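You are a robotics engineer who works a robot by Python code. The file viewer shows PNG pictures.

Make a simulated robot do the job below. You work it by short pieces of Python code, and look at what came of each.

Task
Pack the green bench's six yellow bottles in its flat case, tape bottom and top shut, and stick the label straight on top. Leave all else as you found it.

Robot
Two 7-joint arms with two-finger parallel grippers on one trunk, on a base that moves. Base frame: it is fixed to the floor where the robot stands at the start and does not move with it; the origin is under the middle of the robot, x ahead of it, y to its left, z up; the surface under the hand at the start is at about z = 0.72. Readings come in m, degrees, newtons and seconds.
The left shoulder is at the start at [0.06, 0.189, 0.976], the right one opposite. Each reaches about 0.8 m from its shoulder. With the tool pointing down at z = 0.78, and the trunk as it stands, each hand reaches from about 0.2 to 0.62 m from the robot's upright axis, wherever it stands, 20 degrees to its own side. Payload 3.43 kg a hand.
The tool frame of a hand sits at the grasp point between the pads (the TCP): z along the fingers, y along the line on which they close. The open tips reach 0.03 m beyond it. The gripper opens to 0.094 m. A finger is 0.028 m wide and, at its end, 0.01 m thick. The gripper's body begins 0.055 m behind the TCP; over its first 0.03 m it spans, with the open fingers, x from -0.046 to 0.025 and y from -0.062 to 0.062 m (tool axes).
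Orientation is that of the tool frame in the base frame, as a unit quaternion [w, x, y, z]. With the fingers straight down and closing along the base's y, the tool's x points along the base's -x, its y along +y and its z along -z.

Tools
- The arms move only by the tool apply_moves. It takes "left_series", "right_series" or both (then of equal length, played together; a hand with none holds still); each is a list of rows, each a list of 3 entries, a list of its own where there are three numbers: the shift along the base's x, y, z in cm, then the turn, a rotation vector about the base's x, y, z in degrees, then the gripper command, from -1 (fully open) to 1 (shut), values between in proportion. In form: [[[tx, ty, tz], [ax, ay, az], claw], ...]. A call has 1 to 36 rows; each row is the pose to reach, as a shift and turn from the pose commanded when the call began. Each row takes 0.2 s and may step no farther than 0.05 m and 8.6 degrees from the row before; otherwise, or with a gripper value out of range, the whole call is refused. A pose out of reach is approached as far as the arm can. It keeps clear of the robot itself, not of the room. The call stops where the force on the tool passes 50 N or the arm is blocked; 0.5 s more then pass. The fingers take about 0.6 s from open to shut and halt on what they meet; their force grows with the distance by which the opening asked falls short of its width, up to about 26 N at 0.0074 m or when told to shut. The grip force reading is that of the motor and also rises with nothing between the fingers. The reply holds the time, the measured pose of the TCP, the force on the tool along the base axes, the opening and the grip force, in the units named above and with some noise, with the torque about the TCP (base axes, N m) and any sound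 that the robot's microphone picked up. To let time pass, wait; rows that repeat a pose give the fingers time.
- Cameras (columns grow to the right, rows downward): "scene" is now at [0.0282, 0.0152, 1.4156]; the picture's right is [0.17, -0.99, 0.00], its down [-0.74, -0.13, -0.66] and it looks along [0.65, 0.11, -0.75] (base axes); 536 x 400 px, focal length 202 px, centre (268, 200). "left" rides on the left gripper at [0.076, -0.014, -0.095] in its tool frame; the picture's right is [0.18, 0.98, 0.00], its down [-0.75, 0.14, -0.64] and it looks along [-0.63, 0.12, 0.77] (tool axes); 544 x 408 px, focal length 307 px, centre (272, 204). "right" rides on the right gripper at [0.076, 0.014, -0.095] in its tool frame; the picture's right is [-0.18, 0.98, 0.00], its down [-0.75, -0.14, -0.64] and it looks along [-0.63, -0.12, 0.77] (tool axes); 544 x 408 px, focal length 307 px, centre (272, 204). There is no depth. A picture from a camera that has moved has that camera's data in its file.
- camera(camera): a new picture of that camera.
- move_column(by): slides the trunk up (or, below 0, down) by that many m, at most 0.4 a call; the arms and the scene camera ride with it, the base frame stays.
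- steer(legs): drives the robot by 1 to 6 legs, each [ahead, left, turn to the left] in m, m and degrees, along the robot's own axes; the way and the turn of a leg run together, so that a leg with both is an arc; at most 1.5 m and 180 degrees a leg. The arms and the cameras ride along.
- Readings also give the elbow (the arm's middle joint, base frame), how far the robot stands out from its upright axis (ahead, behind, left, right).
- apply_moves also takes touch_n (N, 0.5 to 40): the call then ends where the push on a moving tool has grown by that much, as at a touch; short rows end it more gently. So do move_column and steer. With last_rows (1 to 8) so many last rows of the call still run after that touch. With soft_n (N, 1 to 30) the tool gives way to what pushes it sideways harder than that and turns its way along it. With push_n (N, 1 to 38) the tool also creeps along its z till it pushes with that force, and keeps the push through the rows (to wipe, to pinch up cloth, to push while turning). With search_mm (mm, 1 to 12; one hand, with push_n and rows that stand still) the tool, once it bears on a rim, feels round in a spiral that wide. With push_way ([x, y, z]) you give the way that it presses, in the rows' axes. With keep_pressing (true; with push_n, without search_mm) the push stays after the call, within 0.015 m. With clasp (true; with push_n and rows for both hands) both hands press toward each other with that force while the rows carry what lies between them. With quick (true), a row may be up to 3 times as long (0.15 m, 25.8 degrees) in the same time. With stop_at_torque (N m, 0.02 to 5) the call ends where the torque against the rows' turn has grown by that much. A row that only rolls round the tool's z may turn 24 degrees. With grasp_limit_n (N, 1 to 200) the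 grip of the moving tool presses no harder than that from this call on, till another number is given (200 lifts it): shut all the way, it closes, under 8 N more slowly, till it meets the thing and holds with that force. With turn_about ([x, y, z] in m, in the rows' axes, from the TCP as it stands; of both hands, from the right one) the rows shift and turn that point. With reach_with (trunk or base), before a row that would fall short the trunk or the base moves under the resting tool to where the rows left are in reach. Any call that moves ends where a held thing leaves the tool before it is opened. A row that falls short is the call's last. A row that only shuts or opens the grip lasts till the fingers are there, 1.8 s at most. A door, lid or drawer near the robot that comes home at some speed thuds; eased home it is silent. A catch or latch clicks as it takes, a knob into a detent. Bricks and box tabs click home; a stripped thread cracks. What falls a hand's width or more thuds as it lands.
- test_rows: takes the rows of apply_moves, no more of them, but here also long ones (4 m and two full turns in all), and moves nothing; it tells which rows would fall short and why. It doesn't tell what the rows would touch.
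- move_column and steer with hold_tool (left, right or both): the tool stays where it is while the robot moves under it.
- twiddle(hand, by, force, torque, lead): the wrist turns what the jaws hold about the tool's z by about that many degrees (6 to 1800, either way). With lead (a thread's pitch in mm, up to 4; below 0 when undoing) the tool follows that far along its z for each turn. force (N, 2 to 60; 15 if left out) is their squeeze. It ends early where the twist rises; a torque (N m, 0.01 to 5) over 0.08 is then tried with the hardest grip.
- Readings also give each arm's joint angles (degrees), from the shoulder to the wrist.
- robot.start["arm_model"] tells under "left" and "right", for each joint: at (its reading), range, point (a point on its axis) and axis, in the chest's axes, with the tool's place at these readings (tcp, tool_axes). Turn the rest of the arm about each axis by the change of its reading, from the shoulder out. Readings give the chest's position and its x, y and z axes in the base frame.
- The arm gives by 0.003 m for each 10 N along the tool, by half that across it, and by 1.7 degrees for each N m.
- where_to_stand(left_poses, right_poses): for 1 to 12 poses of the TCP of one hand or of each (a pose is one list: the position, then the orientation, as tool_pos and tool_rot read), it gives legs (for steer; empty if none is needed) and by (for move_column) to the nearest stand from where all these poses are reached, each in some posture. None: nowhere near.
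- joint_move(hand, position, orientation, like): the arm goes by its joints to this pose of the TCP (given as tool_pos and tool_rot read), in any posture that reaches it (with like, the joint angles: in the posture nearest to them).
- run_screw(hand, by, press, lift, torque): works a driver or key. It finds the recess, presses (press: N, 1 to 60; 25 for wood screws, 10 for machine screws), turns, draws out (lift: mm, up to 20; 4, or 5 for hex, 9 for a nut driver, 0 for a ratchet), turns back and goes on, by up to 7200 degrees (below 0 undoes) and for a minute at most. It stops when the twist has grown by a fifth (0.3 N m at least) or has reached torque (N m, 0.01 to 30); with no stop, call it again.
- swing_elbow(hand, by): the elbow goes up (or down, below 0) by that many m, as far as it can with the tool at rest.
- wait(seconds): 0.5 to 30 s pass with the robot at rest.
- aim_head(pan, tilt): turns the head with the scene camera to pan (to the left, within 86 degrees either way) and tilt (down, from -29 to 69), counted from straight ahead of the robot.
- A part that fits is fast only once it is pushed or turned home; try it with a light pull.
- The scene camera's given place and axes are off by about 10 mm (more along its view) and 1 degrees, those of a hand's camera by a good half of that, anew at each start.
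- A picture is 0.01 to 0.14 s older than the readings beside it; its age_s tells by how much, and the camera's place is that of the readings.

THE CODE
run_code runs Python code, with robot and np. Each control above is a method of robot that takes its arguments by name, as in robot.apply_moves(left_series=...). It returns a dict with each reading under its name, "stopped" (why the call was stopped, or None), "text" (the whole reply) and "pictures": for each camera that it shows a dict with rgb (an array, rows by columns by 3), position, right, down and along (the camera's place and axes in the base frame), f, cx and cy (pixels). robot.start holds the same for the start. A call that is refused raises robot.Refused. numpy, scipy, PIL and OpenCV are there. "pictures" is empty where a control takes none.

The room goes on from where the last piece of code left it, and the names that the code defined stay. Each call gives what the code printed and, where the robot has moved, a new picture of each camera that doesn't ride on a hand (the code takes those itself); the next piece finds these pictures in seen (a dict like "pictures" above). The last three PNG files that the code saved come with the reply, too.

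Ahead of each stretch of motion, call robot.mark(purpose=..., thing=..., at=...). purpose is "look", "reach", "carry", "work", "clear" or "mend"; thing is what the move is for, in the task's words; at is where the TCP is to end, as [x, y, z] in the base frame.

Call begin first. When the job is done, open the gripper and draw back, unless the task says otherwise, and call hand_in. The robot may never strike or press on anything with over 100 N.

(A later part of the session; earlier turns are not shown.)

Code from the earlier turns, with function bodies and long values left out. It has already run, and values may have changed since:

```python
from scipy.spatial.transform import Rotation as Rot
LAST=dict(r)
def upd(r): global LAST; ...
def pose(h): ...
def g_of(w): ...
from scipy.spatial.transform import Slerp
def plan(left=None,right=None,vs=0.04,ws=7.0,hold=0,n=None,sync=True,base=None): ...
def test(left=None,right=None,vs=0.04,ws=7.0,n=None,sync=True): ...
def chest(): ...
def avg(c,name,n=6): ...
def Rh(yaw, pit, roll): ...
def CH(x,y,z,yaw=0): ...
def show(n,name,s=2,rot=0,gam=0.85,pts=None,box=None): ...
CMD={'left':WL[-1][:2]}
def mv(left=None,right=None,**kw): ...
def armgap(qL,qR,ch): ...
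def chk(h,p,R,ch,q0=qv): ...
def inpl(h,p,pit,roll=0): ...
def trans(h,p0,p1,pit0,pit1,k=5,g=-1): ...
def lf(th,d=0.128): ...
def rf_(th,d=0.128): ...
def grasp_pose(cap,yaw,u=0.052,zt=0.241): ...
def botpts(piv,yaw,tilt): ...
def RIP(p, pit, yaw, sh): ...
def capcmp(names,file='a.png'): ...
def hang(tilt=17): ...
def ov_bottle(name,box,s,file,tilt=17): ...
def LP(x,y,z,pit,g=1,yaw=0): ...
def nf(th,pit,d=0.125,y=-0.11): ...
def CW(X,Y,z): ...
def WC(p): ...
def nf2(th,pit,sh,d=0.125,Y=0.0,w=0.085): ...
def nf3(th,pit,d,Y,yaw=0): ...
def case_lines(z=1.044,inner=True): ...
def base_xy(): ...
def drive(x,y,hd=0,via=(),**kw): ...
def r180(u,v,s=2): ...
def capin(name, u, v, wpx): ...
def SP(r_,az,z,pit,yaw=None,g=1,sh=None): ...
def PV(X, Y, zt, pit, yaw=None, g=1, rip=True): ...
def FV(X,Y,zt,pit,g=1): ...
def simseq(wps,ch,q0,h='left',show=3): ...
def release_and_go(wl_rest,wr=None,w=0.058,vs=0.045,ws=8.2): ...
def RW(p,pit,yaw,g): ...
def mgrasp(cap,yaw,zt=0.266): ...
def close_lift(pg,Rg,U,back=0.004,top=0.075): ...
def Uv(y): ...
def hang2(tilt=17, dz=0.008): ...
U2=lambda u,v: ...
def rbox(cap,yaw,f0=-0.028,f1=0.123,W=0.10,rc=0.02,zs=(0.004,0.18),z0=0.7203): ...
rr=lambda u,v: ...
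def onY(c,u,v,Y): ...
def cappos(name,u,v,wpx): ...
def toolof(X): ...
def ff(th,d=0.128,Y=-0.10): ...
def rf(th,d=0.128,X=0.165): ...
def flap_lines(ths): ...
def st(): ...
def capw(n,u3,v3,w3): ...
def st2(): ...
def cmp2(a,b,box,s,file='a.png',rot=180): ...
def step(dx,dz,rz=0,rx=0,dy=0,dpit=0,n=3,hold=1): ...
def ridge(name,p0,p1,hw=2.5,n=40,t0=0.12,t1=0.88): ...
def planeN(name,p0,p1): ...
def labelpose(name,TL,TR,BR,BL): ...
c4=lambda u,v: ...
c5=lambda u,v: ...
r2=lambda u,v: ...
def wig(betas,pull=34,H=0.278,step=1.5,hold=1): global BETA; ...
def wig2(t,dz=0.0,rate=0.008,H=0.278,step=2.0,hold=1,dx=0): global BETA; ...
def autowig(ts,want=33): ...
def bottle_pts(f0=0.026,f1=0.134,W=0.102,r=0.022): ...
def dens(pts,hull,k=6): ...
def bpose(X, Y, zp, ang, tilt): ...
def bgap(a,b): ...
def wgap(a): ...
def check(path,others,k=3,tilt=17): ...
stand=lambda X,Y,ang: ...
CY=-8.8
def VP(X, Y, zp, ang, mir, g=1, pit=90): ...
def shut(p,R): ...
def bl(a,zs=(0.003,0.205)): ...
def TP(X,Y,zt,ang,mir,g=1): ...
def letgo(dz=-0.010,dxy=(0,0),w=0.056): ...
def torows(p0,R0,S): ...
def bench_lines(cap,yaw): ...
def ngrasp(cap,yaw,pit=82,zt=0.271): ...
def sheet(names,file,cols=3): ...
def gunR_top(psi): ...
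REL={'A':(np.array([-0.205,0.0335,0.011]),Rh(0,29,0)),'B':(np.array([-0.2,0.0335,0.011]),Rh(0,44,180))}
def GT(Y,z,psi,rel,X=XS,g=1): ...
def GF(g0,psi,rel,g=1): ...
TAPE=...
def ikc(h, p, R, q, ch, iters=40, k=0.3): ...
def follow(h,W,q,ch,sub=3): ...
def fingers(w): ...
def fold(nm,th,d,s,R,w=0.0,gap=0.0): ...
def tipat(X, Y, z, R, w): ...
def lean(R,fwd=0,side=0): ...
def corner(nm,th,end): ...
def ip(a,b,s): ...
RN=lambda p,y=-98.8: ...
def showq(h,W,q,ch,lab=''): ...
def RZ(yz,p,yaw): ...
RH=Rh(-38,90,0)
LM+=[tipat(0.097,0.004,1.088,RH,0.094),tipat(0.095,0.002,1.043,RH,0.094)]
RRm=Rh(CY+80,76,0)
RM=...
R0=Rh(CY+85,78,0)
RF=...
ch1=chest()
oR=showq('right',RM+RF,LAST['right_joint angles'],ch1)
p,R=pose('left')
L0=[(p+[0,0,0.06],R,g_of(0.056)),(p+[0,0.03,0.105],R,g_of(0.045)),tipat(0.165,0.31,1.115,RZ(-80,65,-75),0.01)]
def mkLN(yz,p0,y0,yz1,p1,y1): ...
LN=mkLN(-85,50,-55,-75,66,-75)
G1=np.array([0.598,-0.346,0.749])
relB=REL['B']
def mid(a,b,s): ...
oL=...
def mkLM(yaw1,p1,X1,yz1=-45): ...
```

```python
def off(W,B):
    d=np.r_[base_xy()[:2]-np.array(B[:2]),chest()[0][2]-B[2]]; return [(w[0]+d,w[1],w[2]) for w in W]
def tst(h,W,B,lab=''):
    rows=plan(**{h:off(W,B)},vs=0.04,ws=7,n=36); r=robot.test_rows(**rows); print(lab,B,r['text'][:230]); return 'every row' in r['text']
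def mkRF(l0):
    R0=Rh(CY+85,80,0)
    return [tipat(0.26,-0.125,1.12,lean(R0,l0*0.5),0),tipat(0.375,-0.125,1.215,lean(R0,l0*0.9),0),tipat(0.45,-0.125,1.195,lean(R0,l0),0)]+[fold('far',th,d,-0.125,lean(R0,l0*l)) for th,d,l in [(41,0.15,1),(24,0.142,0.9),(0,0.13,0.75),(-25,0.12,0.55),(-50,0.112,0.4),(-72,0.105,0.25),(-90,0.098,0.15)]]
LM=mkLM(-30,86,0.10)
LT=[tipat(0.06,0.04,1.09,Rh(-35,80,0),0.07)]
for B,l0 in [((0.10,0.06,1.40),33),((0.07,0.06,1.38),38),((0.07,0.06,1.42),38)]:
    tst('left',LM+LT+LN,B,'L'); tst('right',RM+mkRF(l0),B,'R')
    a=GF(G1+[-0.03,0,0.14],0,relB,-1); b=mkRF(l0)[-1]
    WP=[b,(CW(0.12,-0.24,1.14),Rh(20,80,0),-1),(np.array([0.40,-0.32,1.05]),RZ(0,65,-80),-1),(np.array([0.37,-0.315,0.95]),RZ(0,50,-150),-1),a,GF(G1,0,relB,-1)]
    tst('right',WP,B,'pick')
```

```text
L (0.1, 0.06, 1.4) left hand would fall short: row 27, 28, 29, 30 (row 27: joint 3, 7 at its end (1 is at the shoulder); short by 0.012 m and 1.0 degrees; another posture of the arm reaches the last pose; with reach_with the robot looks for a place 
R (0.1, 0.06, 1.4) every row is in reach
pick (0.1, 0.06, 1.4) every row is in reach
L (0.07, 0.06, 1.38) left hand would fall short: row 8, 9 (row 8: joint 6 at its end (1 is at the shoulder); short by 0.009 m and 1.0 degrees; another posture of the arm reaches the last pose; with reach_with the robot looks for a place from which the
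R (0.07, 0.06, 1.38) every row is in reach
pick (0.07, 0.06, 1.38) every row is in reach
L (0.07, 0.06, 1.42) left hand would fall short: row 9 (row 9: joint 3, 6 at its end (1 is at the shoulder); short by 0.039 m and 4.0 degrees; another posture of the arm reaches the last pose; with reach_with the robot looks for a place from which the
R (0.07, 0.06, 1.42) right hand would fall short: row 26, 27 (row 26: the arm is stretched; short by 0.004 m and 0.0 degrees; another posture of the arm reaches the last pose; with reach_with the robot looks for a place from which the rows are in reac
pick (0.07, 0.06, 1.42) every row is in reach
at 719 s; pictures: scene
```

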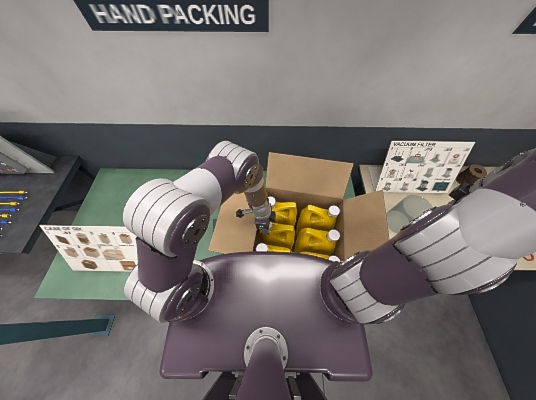

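```python
def mkLM(yaw1,p1,X1,yz0=-58,p0=50,y0=-40,X0=0.11):
    RH=Rh(yaw1,p1,0)
    W=[tipat(X0-0.02,0.385,1.085,RZ(yz0,p0+4,y0-5),0.0),tipat(X0-0.02,0.372,1.025,RZ(yz0,p0,y0),0.0)]
    for th,s in [(89,0),(70,0.05),(48,0.2),(24,0.42),(0,0.65),(-25,0.84),(-50,0.95),(-70,1)]:
        W.append(fold('left',th,0.134 if th>30 else 0.124,ip(X0,X1+0.005,s),RZ(ip(yz0,yaw1,s**2),ip(p0,p1,s),ip(y0,yaw1,s))))
    return W+[tipat(X1+0.002,0.004,1.088,RH,0.094),tipat(X1,0.002,1.043,RH,0.094)]
LM=mkLM(-28,80,0.10); LN=mkLN(-85,52,-30,-72,66,-72)
for B,l0 in [((0.10,0.07,1.39),33),((0.085,0.07,1.39),35),((0.10,0.07,1.42),33)]:
    tst('left',LM,B,'LM'); tst('left',LM+LT+LN,B,'L'); tst('right',RM+mkRF(l0),B,'R')
    WG=[GT(*w,relB) for w in TAPE[:5]]; a=GT(-0.25,1.0,-55,relB); b=GF(G1+[0,0,0.12],0,relB)
    tst('right',WP[1:]+[b,mid(a,b,0.66),mid(a,b,0.33),a]+WG,B,'tape')
```

```text
LM (0.1, 0.07, 1.39) every row is in reach
L (0.1, 0.07, 1.39) left hand would fall short: row 27, 28, 29, 30, 31, 32 (row 27: the arm would meet the robot's body; short by 0.017 m and 2.0 degrees; another posture of the arm reaches the last pose; with reach_with the robot looks for a place f
R (0.1, 0.07, 1.39) every row is in reach
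tape (0.1, 0.07, 1.39) right hand would fall short: row 23, 24, 25, 26, 27, 28, 29, 30, 31, 34, 35, 36 (row 23: joint 3, 6 at its end (1 is at the shoulder); short by 0.019 m and 12.0 degrees; another posture of the arm reaches the last pose; with reach
LM (0.085, 0.07, 1.39) every row is in reach
L (0.085, 0.07, 1.39) left hand would fall short: row 28, 29, 30, 31, 32, 33 (row 28: the arm would meet the robot's body; short by 0.056 m and 5.0 degrees; another posture of the arm reaches the last pose; with reach_with the robot looks for a place f
R (0.085, 0.07, 1.39) every row is in reach
tape (0.085, 0.07, 1.39) right hand would fall short: row 23, 24, 25, 26, 27, 28, 29, 30, 31, 34, 35, 36 (row 23: joint 3, 6 at its end (1 is at the shoulder); short by 0.014 m and 9.0 degrees; another posture of the arm reaches the last pose; with reach_
LM (0.1, 0.07, 1.42) every row is in reach
L (0.1, 0.07, 1.42) left hand would fall short: row 28, 29, 30, 31, 32 (row 28: the arm would meet the robot's body; short by 0.055 m and 4.0 degrees; another posture of the arm reaches the last pose; with reach_with the robot looks for a place from 
R (0.1, 0.07, 1.42) every row is in reach
tape (0.1, 0.07, 1.42) right hand would fall short: row 23, 24, 25, 26, 27, 28, 29, 30, 31, 34, 35, 36 (row 23: joint 3, 4, 6 at its end (1 is at the shoulder); short by 0.01 m and 6.0 degrees; another posture of the arm reaches the last pose; with reac
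at 719 s; pictures: scene
```

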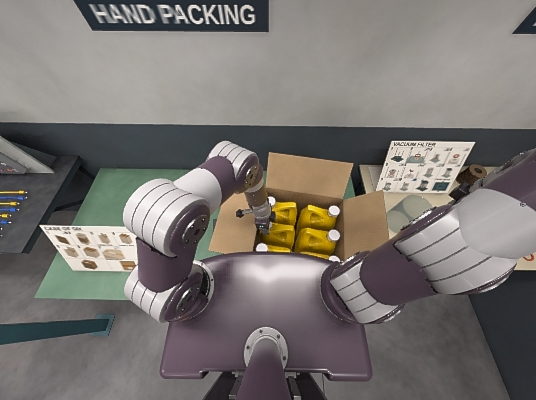

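```python
B1=(0.14,0.08,1.42); D=np.r_[base_xy()[:2]-np.array(B1[:2]),0]
p,R=pose('left'); CMD.clear()
LM=mkLM(-28,82,0.10); RF=mkRF(27)
ok=tst('left',LM,B1,'LM') and tst('right',RM+RF,B1,'R')
WL=[(p+[0,0,0.06],R,g_of(0.056)),(p+[0,0.03,0.11],R,g_of(0.045)),tipat(0.17,0.32,1.12,RZ(-75,66,-70),0.01),(LM[0][0]+D+[0,0,0.015],LM[0][1],1)]
pr=tipat(0.23,-0.345,1.20,RRm,0.0); WR=[(pr[0]+D,pr[1],1)]
t=test(left=WL,right=WR)
if ok and 'every row' in t['text']:
    robot.mark(purpose='reach',thing='case top side flaps',at=list(LM[1][0].round(3)))
    r=mv(left=WL,right=WR,vs=0.035,quiet=True); st2()
    r=drive(B1[0],B1[1])
    avg('scene','s298',3); show('s298','a.png',s=3,box=(130,90,430,300),pts=flap_lines([('left',81),('far',34),('right',47),('near',83)])+case_lines(inner=False))
    avg('left','l298',2); show('l298','b.png',s=2,rot=180,pts=flap_lines([('left',81)]))
```

```text
LM (0.14, 0.08, 1.42) every row is in reach
R (0.14, 0.08, 1.42) every row is in reach
12 rows: every row is in reach
t 723.2 None TCP [0.1792 0.4679 1.1325] F [0.3 0.8 0.5] T [-0.01, -0.01, 0.01] w 0.0001 20.8
   right [ 0.3312 -0.2834  1.2339] F [-0.2 -0.6  0.4] w 0.0001
t 725.0 stopped: None
left pos [0.5411 0.4046 1.1349] z [ 0.318 -0.496 -0.808] y [ 0.725  0.676 -0.13 ] F [0.5, 0.5, -1.0] T [0.0, 0.0, -0.02] w 0.0001 gf 20.5 q [40.8, 25.9, 60.7, 71.4, 57.0, 44.3, -135.1]
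right pos [ 0.5751 -0.3637  1.2334] z [ 0.081  0.229 -0.97 ] y [-0.946  0.324 -0.002] F [0.4, 0.3, -0.4] T [-0.01, 0.01, -0.01] w 0.0001 gf 20.4 q [40.0, 46.3, 3.0, 87.5, 17.4, 49.4, -123.3]
  | robot x, y, heading: [0.1388, 0.0831, 0.0]
  | chest position: [0.1397, 0.0801, 1.4191]
  | stops so far: 1, the hardest at 66 N
at 725 s; pictures: scene, a.png, b.png
```

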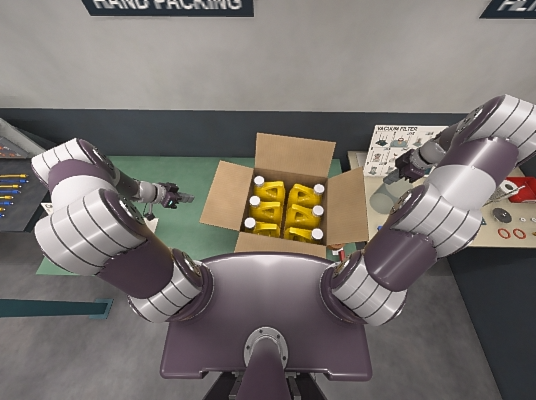

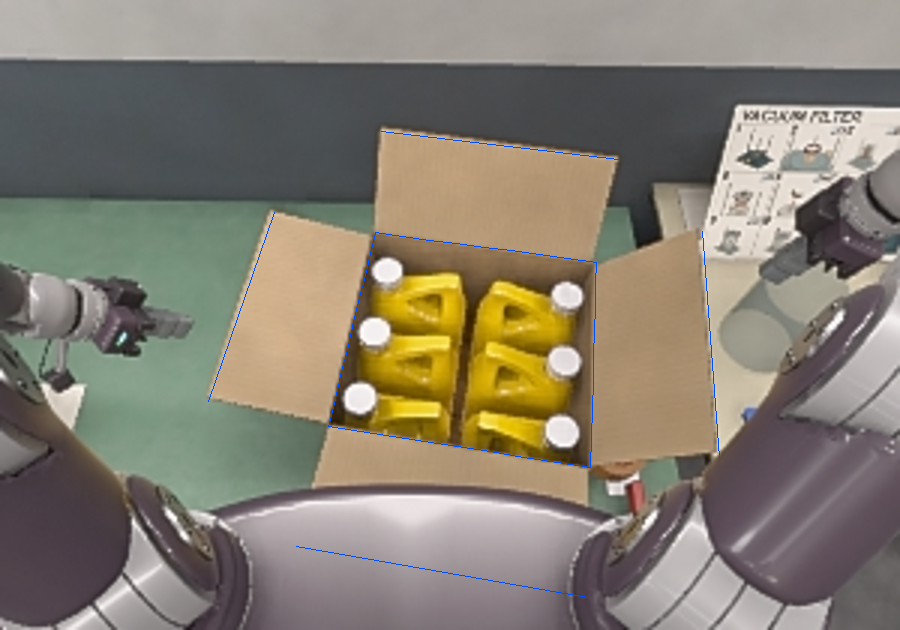

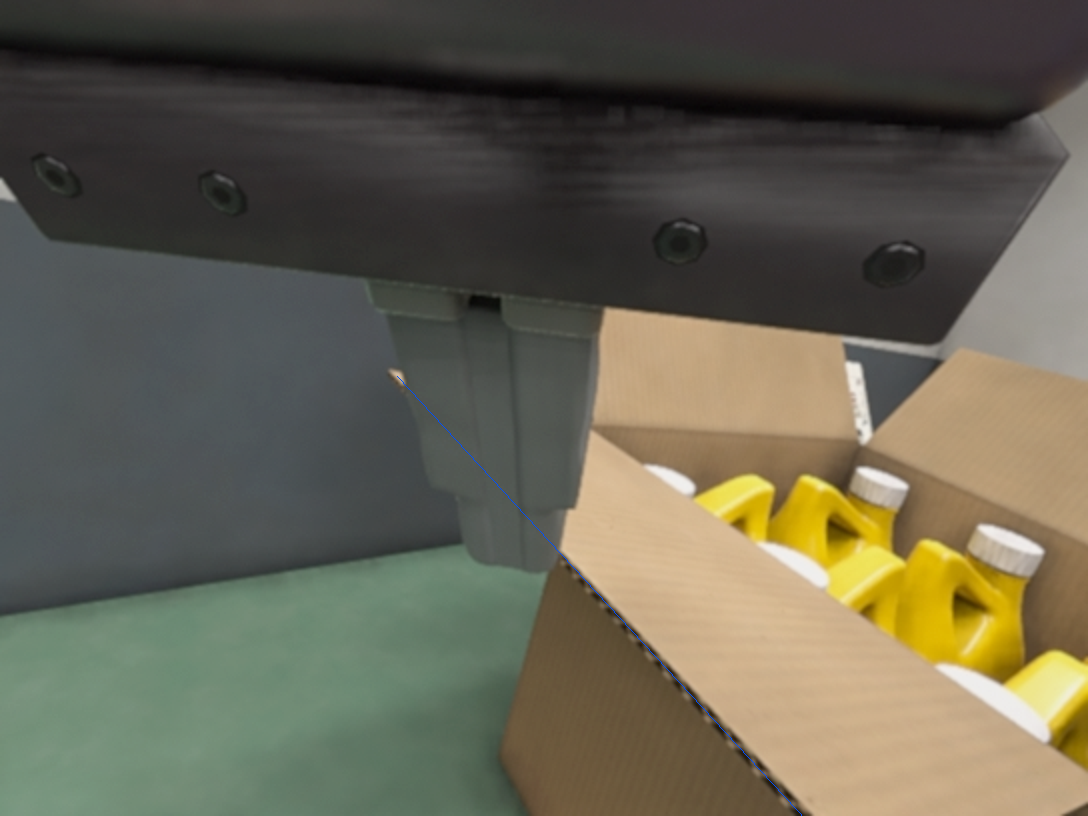

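```python
WL=[tipat(0.09,0.37,1.035,RZ(-58,50,-40),0.0),fold('left',85,0.134,0.11,RZ(-58,50,-40))]+LM[3:11]
WR=RM[:1]+[fold('right',55,0.13,0.23,RRm)]+RM[2:]; WR=WR+[WR[-1]]*(len(WL)-len(WR))
t=test(left=WL,right=WR,vs=0.025)
robot.mark(purpose='work',thing='case top side flaps',at=list(LM[-1][0].round(3)))
if 'every row' in t['text']:
    r=mv(left=WL,right=WR,vs=0.025,ws=6,hold=1,quiet=True); st2()
    avg('left','l299',2); show('l299','a.png',s=2,rot=180); avg('scene','s299',2); show('s299','b.png',s=3,box=(130,90,430,300)); avg('right','r299',2); show('r299','c.png',s=2,rot=180)
```

```text
26 rows: every row is in reach
t 730.9 None TCP [0.0945 0.0067 1.1189] F [-0.5  0.6  1.5] T [0.09, -0.01, 0.02] w 0.0939 0.0
   right [ 0.2288 -0.1074  1.0799] F [0.2 3.1 5.7] w 0.0001
at 731 s; pictures: scene, a.png, b.png, c.png
```

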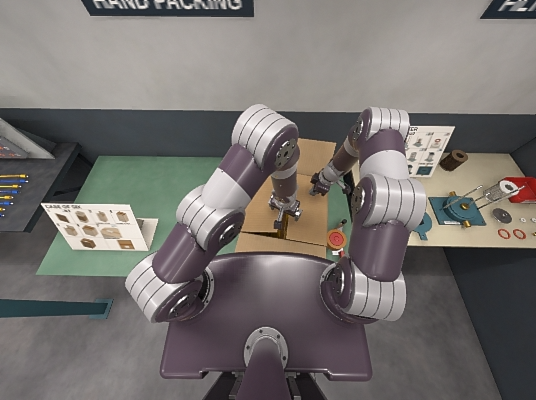

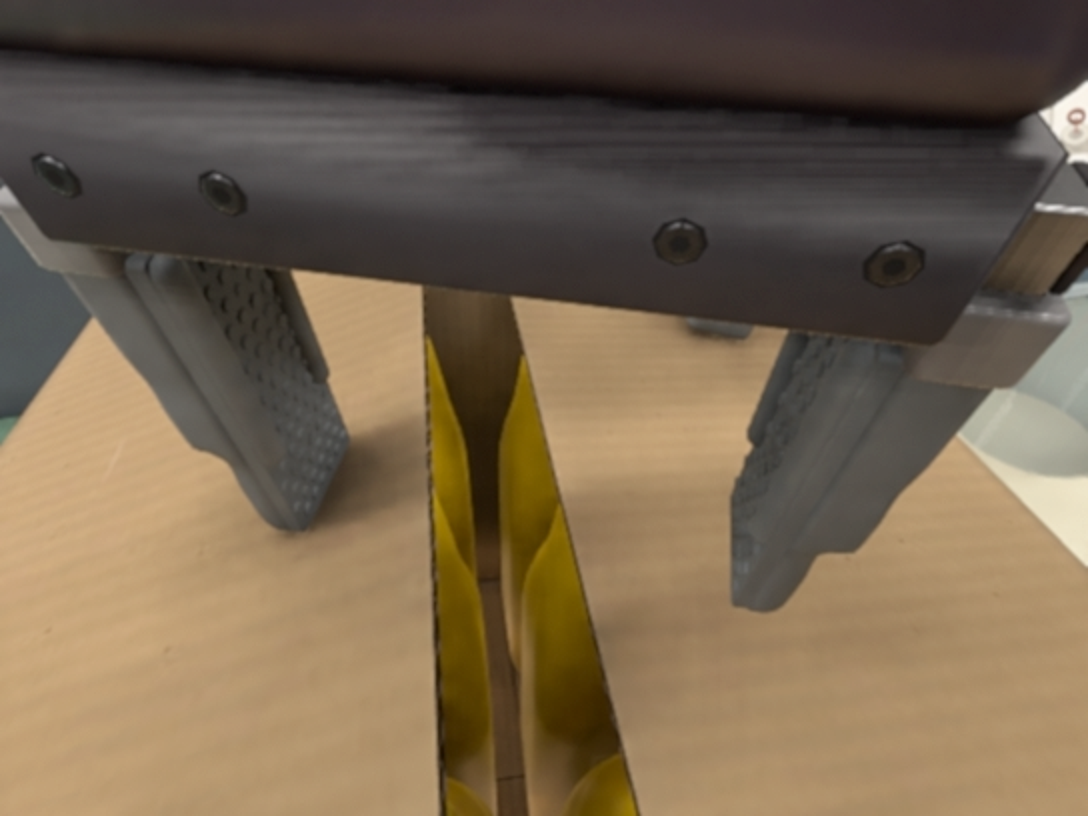

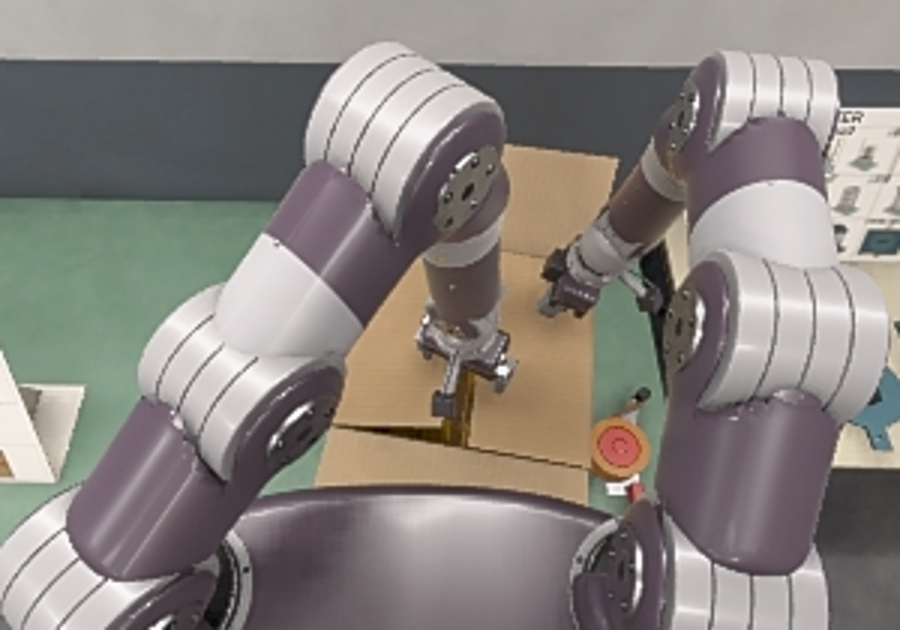

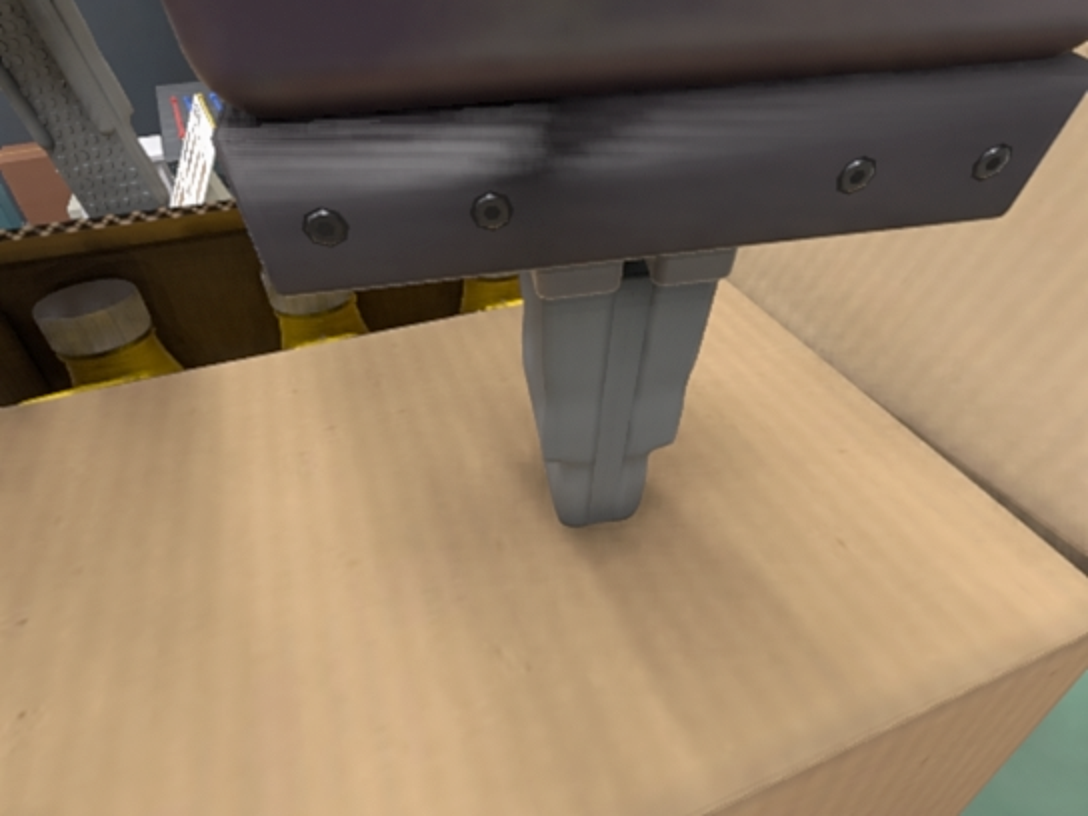

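```python
LH=tipat(0.10,0.002,1.041,Rh(-28,82,0),0.094)
WR=[RM[-1]]+RF; WL=[LH]*len(WR)
t=test(left=WL,right=WR,vs=0.028)
robot.mark(purpose='work',thing='case top far flap',at=list(RF[-1][0].round(3)))
if 'every row' in t['text']:
    r=mv(left=WL,right=WR,vs=0.026,ws=6,hold=1,quiet=True); st2()
    avg('left','l300',2); show('l300','a.png',s=2,rot=180); avg('scene','s300',2); show('s300','b.png',s=3,box=(130,90,430,300)); avg('right','r300',2); show('r300','c.png',s=2,rot=180)
```

```text
30 rows: every row is in reach
t 737.7 None TCP [0.0956 0.0032 1.075 ] F [0.4 0.5 1.9] T [-0.04, 0.03, 0.03] w 0.0939 0.1
   right [ 0.2268 -0.1285  1.0841] F [-2.7  0.7  3.5] w 0.0001
at 738 s; pictures: scene, a.png, b.png, c.png
```

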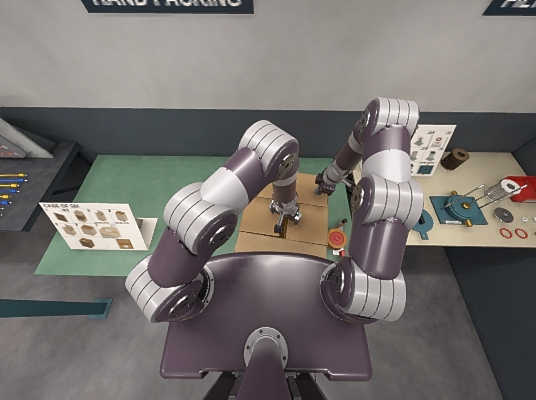

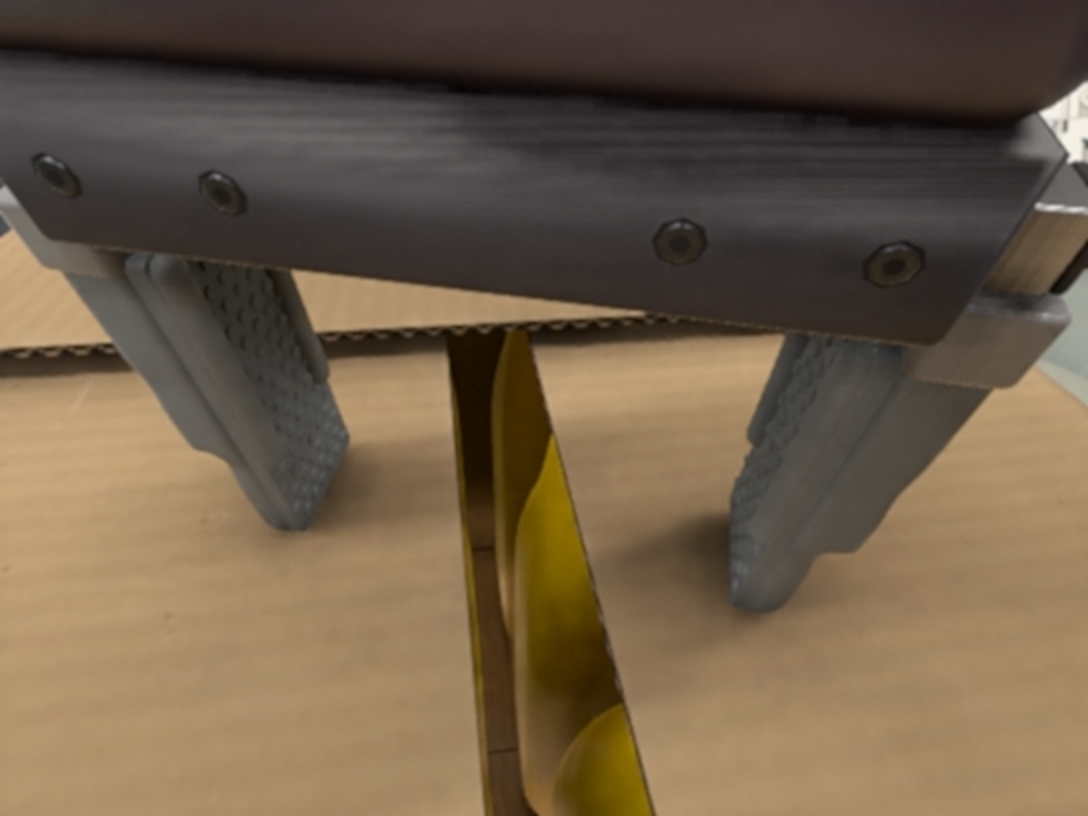

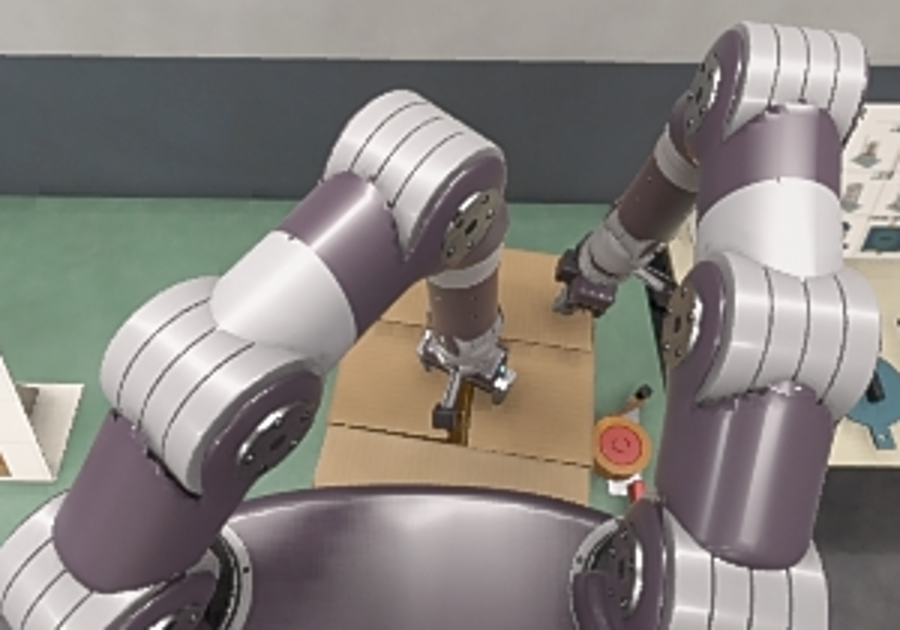

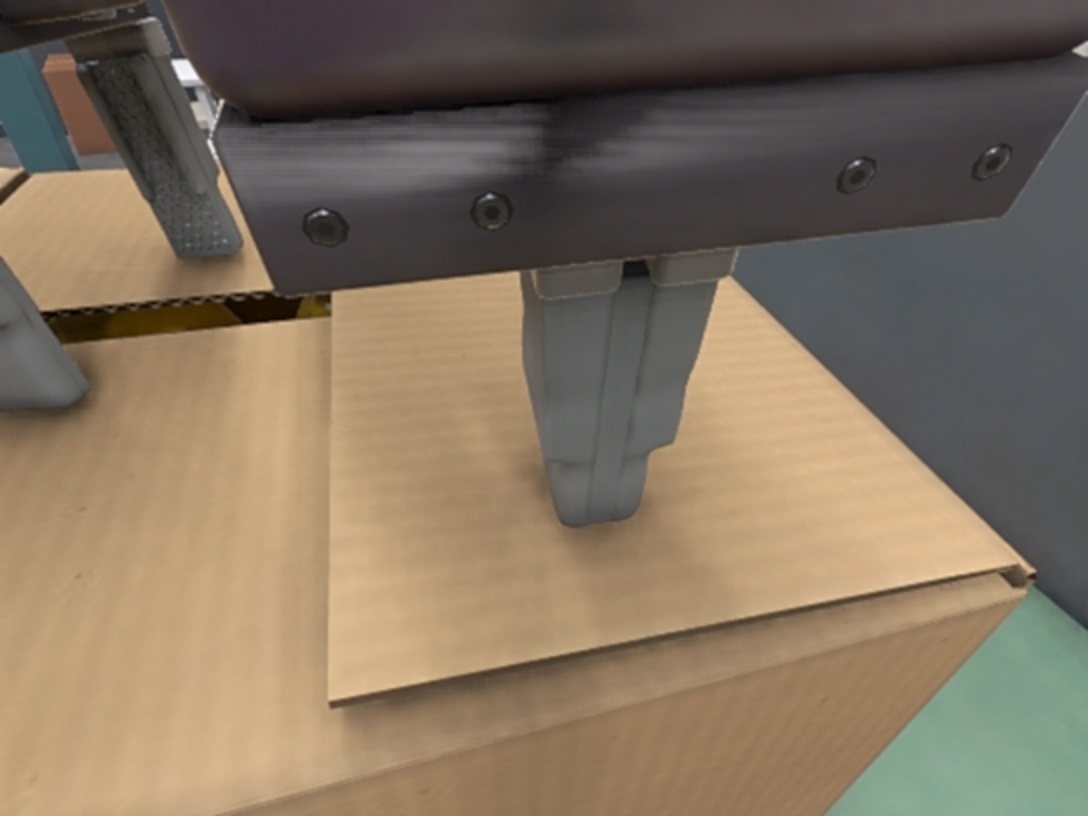

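```python
print(LAST['left_joint angles'],LAST['right_joint angles'],chest()[0])
LT=[tipat(0.08,0.03,1.09,Rh(-30,80,0),0.07)]
for a in [(-85,52,-30,-72,66,-72),(-85,52,-55,-72,66,-72),(-70,50,-50,-65,64,-68)]:
    LN=mkLN(*a)
    for B in [(0.04,0.07,1.42),(0.0,0.07,1.42),(0.02,0.07,1.36)]:
        tst('left',LT+LN,B,str(a))
```

```text
[-42.3, 50.6, 17.2, 103.3, 78.0, -2.3, -63.8] [9.3, 55.6, 8.6, 101.3, 45.3, 14.0, -130.1] [0.141  0.0792 1.4105]
(-85, 52, -30, -72, 66, -72) (0.04, 0.07, 1.42) left hand would fall short: row 3, 4, 5, 6 (row 3: the arm can't take that pose from this posture; short by 0.023 m and 0.0 degrees; another posture of the arm reaches the last pose; with reach_with the robot looks for a place fro
(-85, 52, -30, -72, 66, -72) (0.0, 0.07, 1.42) left hand would fall short: row 4, 5, 6, 7, 8, 9, 10, 11, 12 (row 4: joint 5 at its end (1 is at the shoulder); short by 0.027 m and 1.0 degrees; another posture of the arm reaches the last pose; with reach_with the robot looks fo
(-85, 52, -30, -72, 66, -72) (0.02, 0.07, 1.36) left hand would fall short: row 3, 4, 5, 6, 7, 8, 9, 10, 11, 12, 13 (row 3: joint 5 at its end (1 is at the shoulder); short by 0.008 m and 0.0 degrees; another posture of the arm reaches the last pose; with reach_with the robot l
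(-85, 52, -55, -72, 66, -72) (0.04, 0.07, 1.42) left hand would fall short: row 3, 4, 5 (row 3: the arm can't take that pose from this posture; short by 0.021 m and 0.0 degrees; another posture of the arm reaches the last pose; with reach_with the robot looks for a place from w
(-85, 52, -55, -72, 66, -72) (0.0, 0.07, 1.42) left hand would fall short: row 4, 5, 6, 7, 8, 9, 10 (row 4: joint 5 at its end (1 is at the shoulder); short by 0.028 m and 1.0 degrees; another posture of the arm reaches the last pose; with reach_with the robot looks for a plac
(-85, 52, -55, -72, 66, -72) (0.02, 0.07, 1.36) left hand would fall short: row 3, 4, 5, 6, 7, 8, 9, 10, 11 (row 3: joint 5 at its end (1 is at the shoulder); short by 0.008 m and 0.0 degrees; another posture of the arm reaches the last pose; with reach_with the robot looks for
(-70, 50, -50, -65, 64, -68) (0.04, 0.07, 1.42) left hand would fall short: row 3, 4, 5, 18, 19, 20, 21 (row 3: the arm can't take that pose from this posture; short by 0.023 m and 0.0 degrees; another posture of the arm reaches the last pose; with reach_with the robot looks fo
(-70, 50, -50, -65, 64, -68) (0.0, 0.07, 1.42) left hand would fall short: row 3, 4, 5, 6, 7, 8, 9 (row 3: joint 5 at its end (1 is at the shoulder); short by 0.008 m and 0.0 degrees; another posture of the arm reaches the last pose; with reach_with the robot looks for a place
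(-70, 50, -50, -65, 64, -68) (0.02, 0.07, 1.36) left hand would fall short: row 3, 4, 5, 6, 7, 8, 9, 10 (row 3: joint 5 at its end (1 is at the shoulder); short by 0.008 m and 0.0 degrees; another posture of the arm reaches the last pose; with reach_with the robot looks for a p
at 738 s; pictures: scene
```

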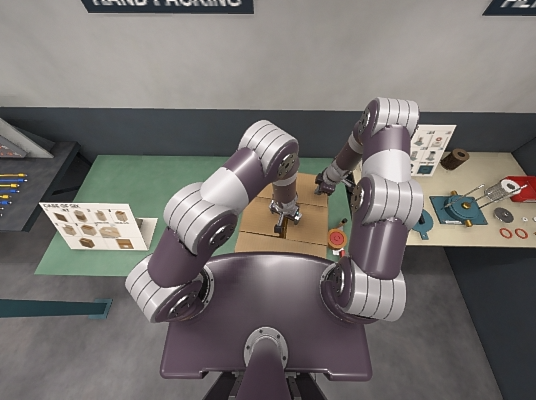

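```python
def tst2(h,W0,W,B,lab=''):
    rows=plan(**{h:W0+off(W,B)},vs=0.04,ws=7,n=36); r=robot.test_rows(**rows); print(lab,B,r['text'][:150]); return 'every row' in r['text']
for a in [(-85,52,-35,-72,66,-72),(-80,50,-50,-70,66,-72)]:
  LN=mkLN(*a)
  for B in [(0.04,0.07,1.41),(0.0,0.07,1.41),(0.02,0.07,1.36)]:
    LT=[tipat(0.095,0.01,1.07,RZ(-60,84,-28),0.08),tipat(0.08,0.07,1.10,RZ(-80,73,-32),0.05)]
    tst2('left',LT,LN,B,str(a))
```

```text
(-85, 52, -35, -72, 66, -72) (0.04, 0.07, 1.41) every row is in reach
(-85, 52, -35, -72, 66, -72) (0.0, 0.07, 1.41) every row is in reach
(-85, 52, -35, -72, 66, -72) (0.02, 0.07, 1.36) every row is in reach
(-80, 50, -50, -70, 66, -72) (0.04, 0.07, 1.41) every row is in reach
(-80, 50, -50, -70, 66, -72) (0.0, 0.07, 1.41) every row is in reach
(-80, 50, -50, -70, 66, -72) (0.02, 0.07, 1.36) every row is in reach
at 738 s; pictures: scene
```

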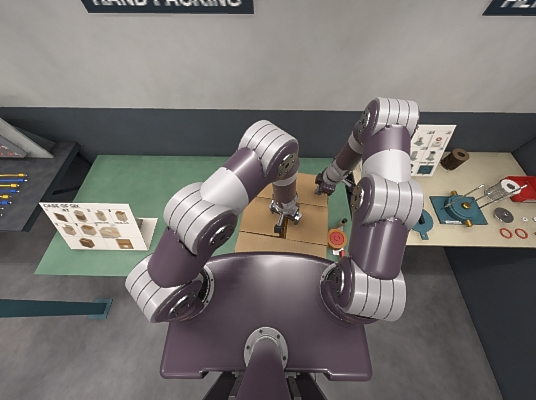

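```python
B2=(0.03,0.08,1.35); D=np.r_[base_xy()[:2]-np.array(B2[:2]),chest()[0][2]-B2[2]]
LN=mkLN(-85,52,-38,-72,66,-72)
pR,RR_=CMD['right']; RHold=(pR+[0,0,-0.005],RR_,1)
WL=LT+[(LN[0][0]+D,LN[0][1],1)]
ok=tst2('left',WL,LN,B2)
if ok:
    robot.mark(purpose='reach',thing='case top near flap',at=list(LN[3][0].round(3)))
    r=mv(left=WL,right=[RHold]*3,vs=0.03,quiet=True); st2()
    r=drive(B2[0],B2[1],hold_tool='right'); st2()
    r=upd(robot.move_column(by=float(B2[2]-chest()[0][2]),hold_tool='right')); CMD.clear(); st2(); print(chest()[0],LAST['left_joint angles'],LAST['right_joint angles'])
    avg('left','l301',2); show('l301','a.png',s=2,rot=180,pts=flap_lines([('near',83)])); avg('scene','s301',3); show('s301','b.png',s=3,box=(130,70,430,280),pts=flap_lines([('near',83)])); avg('right','r301',2); show('r301','c.png',s=2,rot=180)
```

```text
(0.03, 0.08, 1.35) every row is in reach
t 741.0 None TCP [0.0214 0.2507 1.1974] F [ 0.4 -0.1  0.5] T [0.02, 0.01, 0.0] w 0.0 20.1
   right [ 0.2281 -0.1282  1.0791] F [-1.8 -1.8  9.7] w 0.0001
t 743.8 stopped: None
left pos [0.353  0.2639 1.1974] z [ 0.067 -0.515 -0.855] y [ 0.623  0.691 -0.367] F [0.1, -0.5, -0.4] T [0.01, -0.03, -0.03] w 0.0 gf 20.1 q [22.5, 10.4, 45.0, 112.8, 58.6, 35.9, -115.4]
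right pos [ 0.6094 -0.141   1.0778] z [ 0.111  0.151 -0.982] y [-0.969  0.237 -0.073] F [-1.1, -2.3, 7.3] T [-0.11, 0.11, -0.01] w 0.0001 gf 20.1 q [6.8, 74.0, -4.5, 74.8, 18.3, 31.6, -98.8]
  | robot x, y, heading: [0.0299, 0.0797, 0.1]
  | chest position: [0.0323, 0.079, 1.4138]
  | stops so far: 1, the hardest at 66 N
t 743.8 None TCP [-0.0865  0.2308  1.1974] F [ 0.2 -0.5 -0.4] T [0.01, -0.03, -0.03] w 0.0 20.1
   right [ 0.2288 -0.1301  1.0778] F [-0.7 -2.4  7.3] w 0.0001
t 745.4 None TCP [-0.0871  0.231   1.1343] F [-0.7  0.3  1.2] T [0.0, 0.0, 0.02] w 0.0 20.9
   right [ 0.2287 -0.13    1.0783] F [-1.3 -1.3  2.7] w 0.0001
[0.0319 0.0775 1.3505] [22.6, 10.1, 45.4, 112.8, 58.6, 35.9, -115.6] [6.8, 64.9, -4.7, 79.9, 16.1, 35.8, -96.3]
at 745 s; pictures: scene, a.png, b.png, c.png
```

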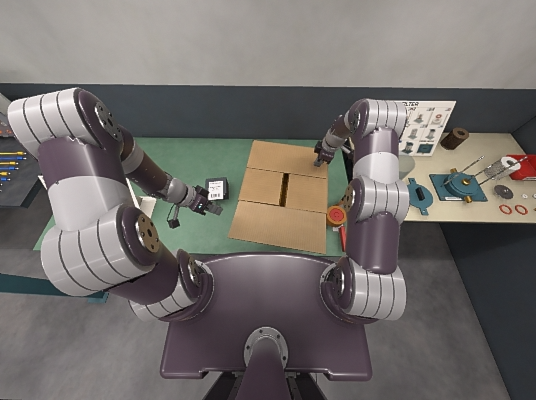

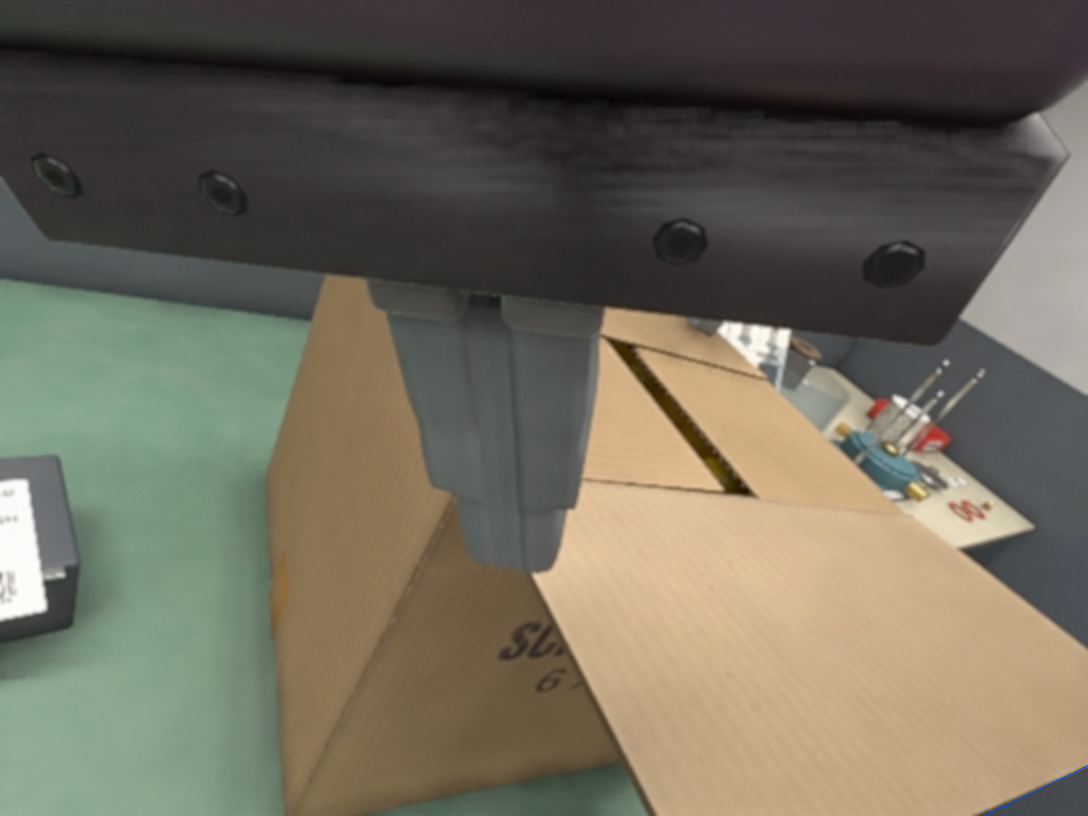

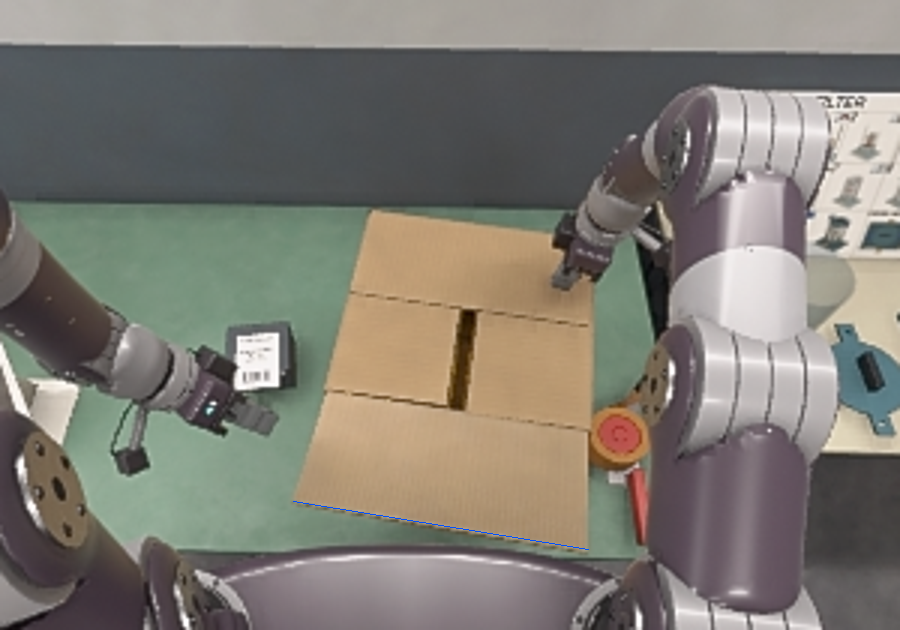

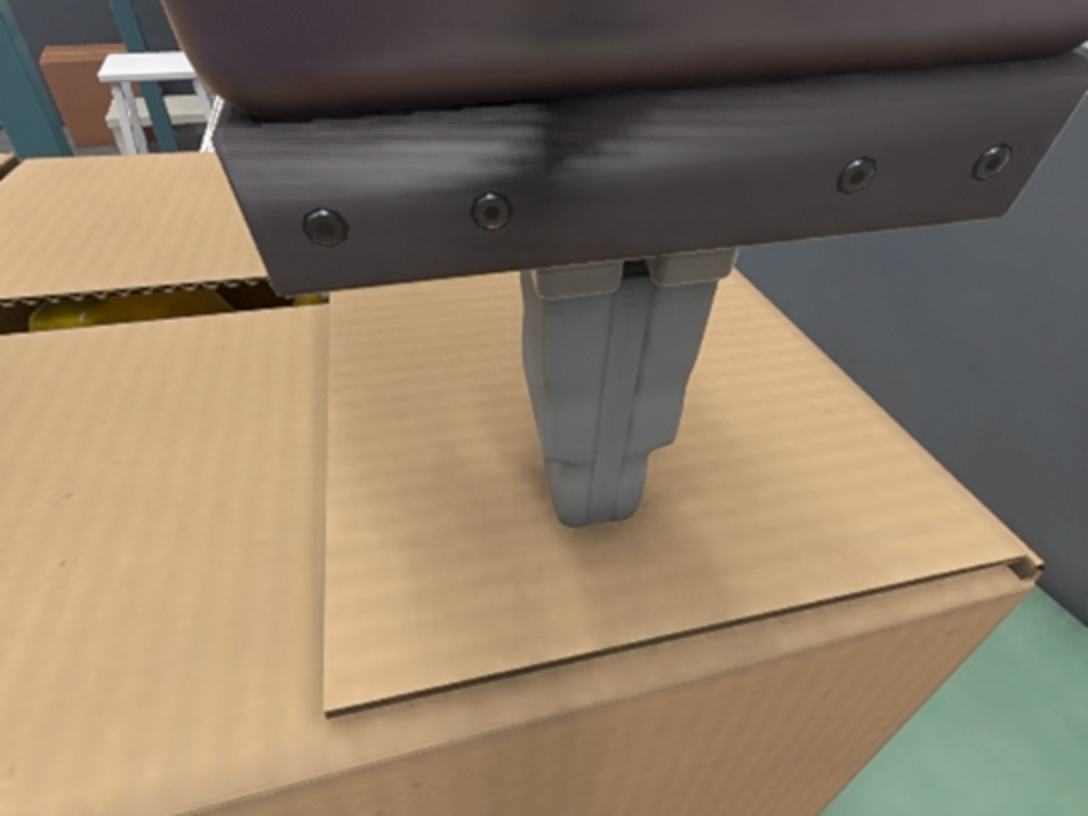

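```python
WL=[LN[1],tipat(-0.125,0.207,1.012,RZ(-85,52,-38),0),fold('near',87,0.122,0.144,RZ(-85,52,-38))]+LN[4:-1]
t=test(left=WL,vs=0.025)
robot.mark(purpose='work',thing='case top near flap',at=list(LN[-1][0].round(3)))
if 'every row' in t['text']:
    r=mv(left=WL,vs=0.025,ws=6,hold=1,quiet=True); st2(); print(LAST['left_joint angles'])
    avg('left','l302',2); show('l302','a.png',s=2,rot=180); avg('scene','s302',2); show('s302','b.png',s=3,box=(130,70,430,280)); avg('right','r302',2); show('r302','c.png',s=2,rot=180)
```

```text
27 rows: every row is in reach
t 751.5 None TCP [0.1583 0.1446 1.1189] F [-2.   0.5  2. ] T [-0.01, 0.16, -0.08] w 0.0938 0.0
   right [ 0.2279 -0.1283  1.0782] F [-1.   1.   2.3] w 0.0001
[-5.6, 43.4, 23.3, 74.0, 39.4, 35.9, -97.9]
at 751 s; pictures: scene, a.png, b.png, c.png
```

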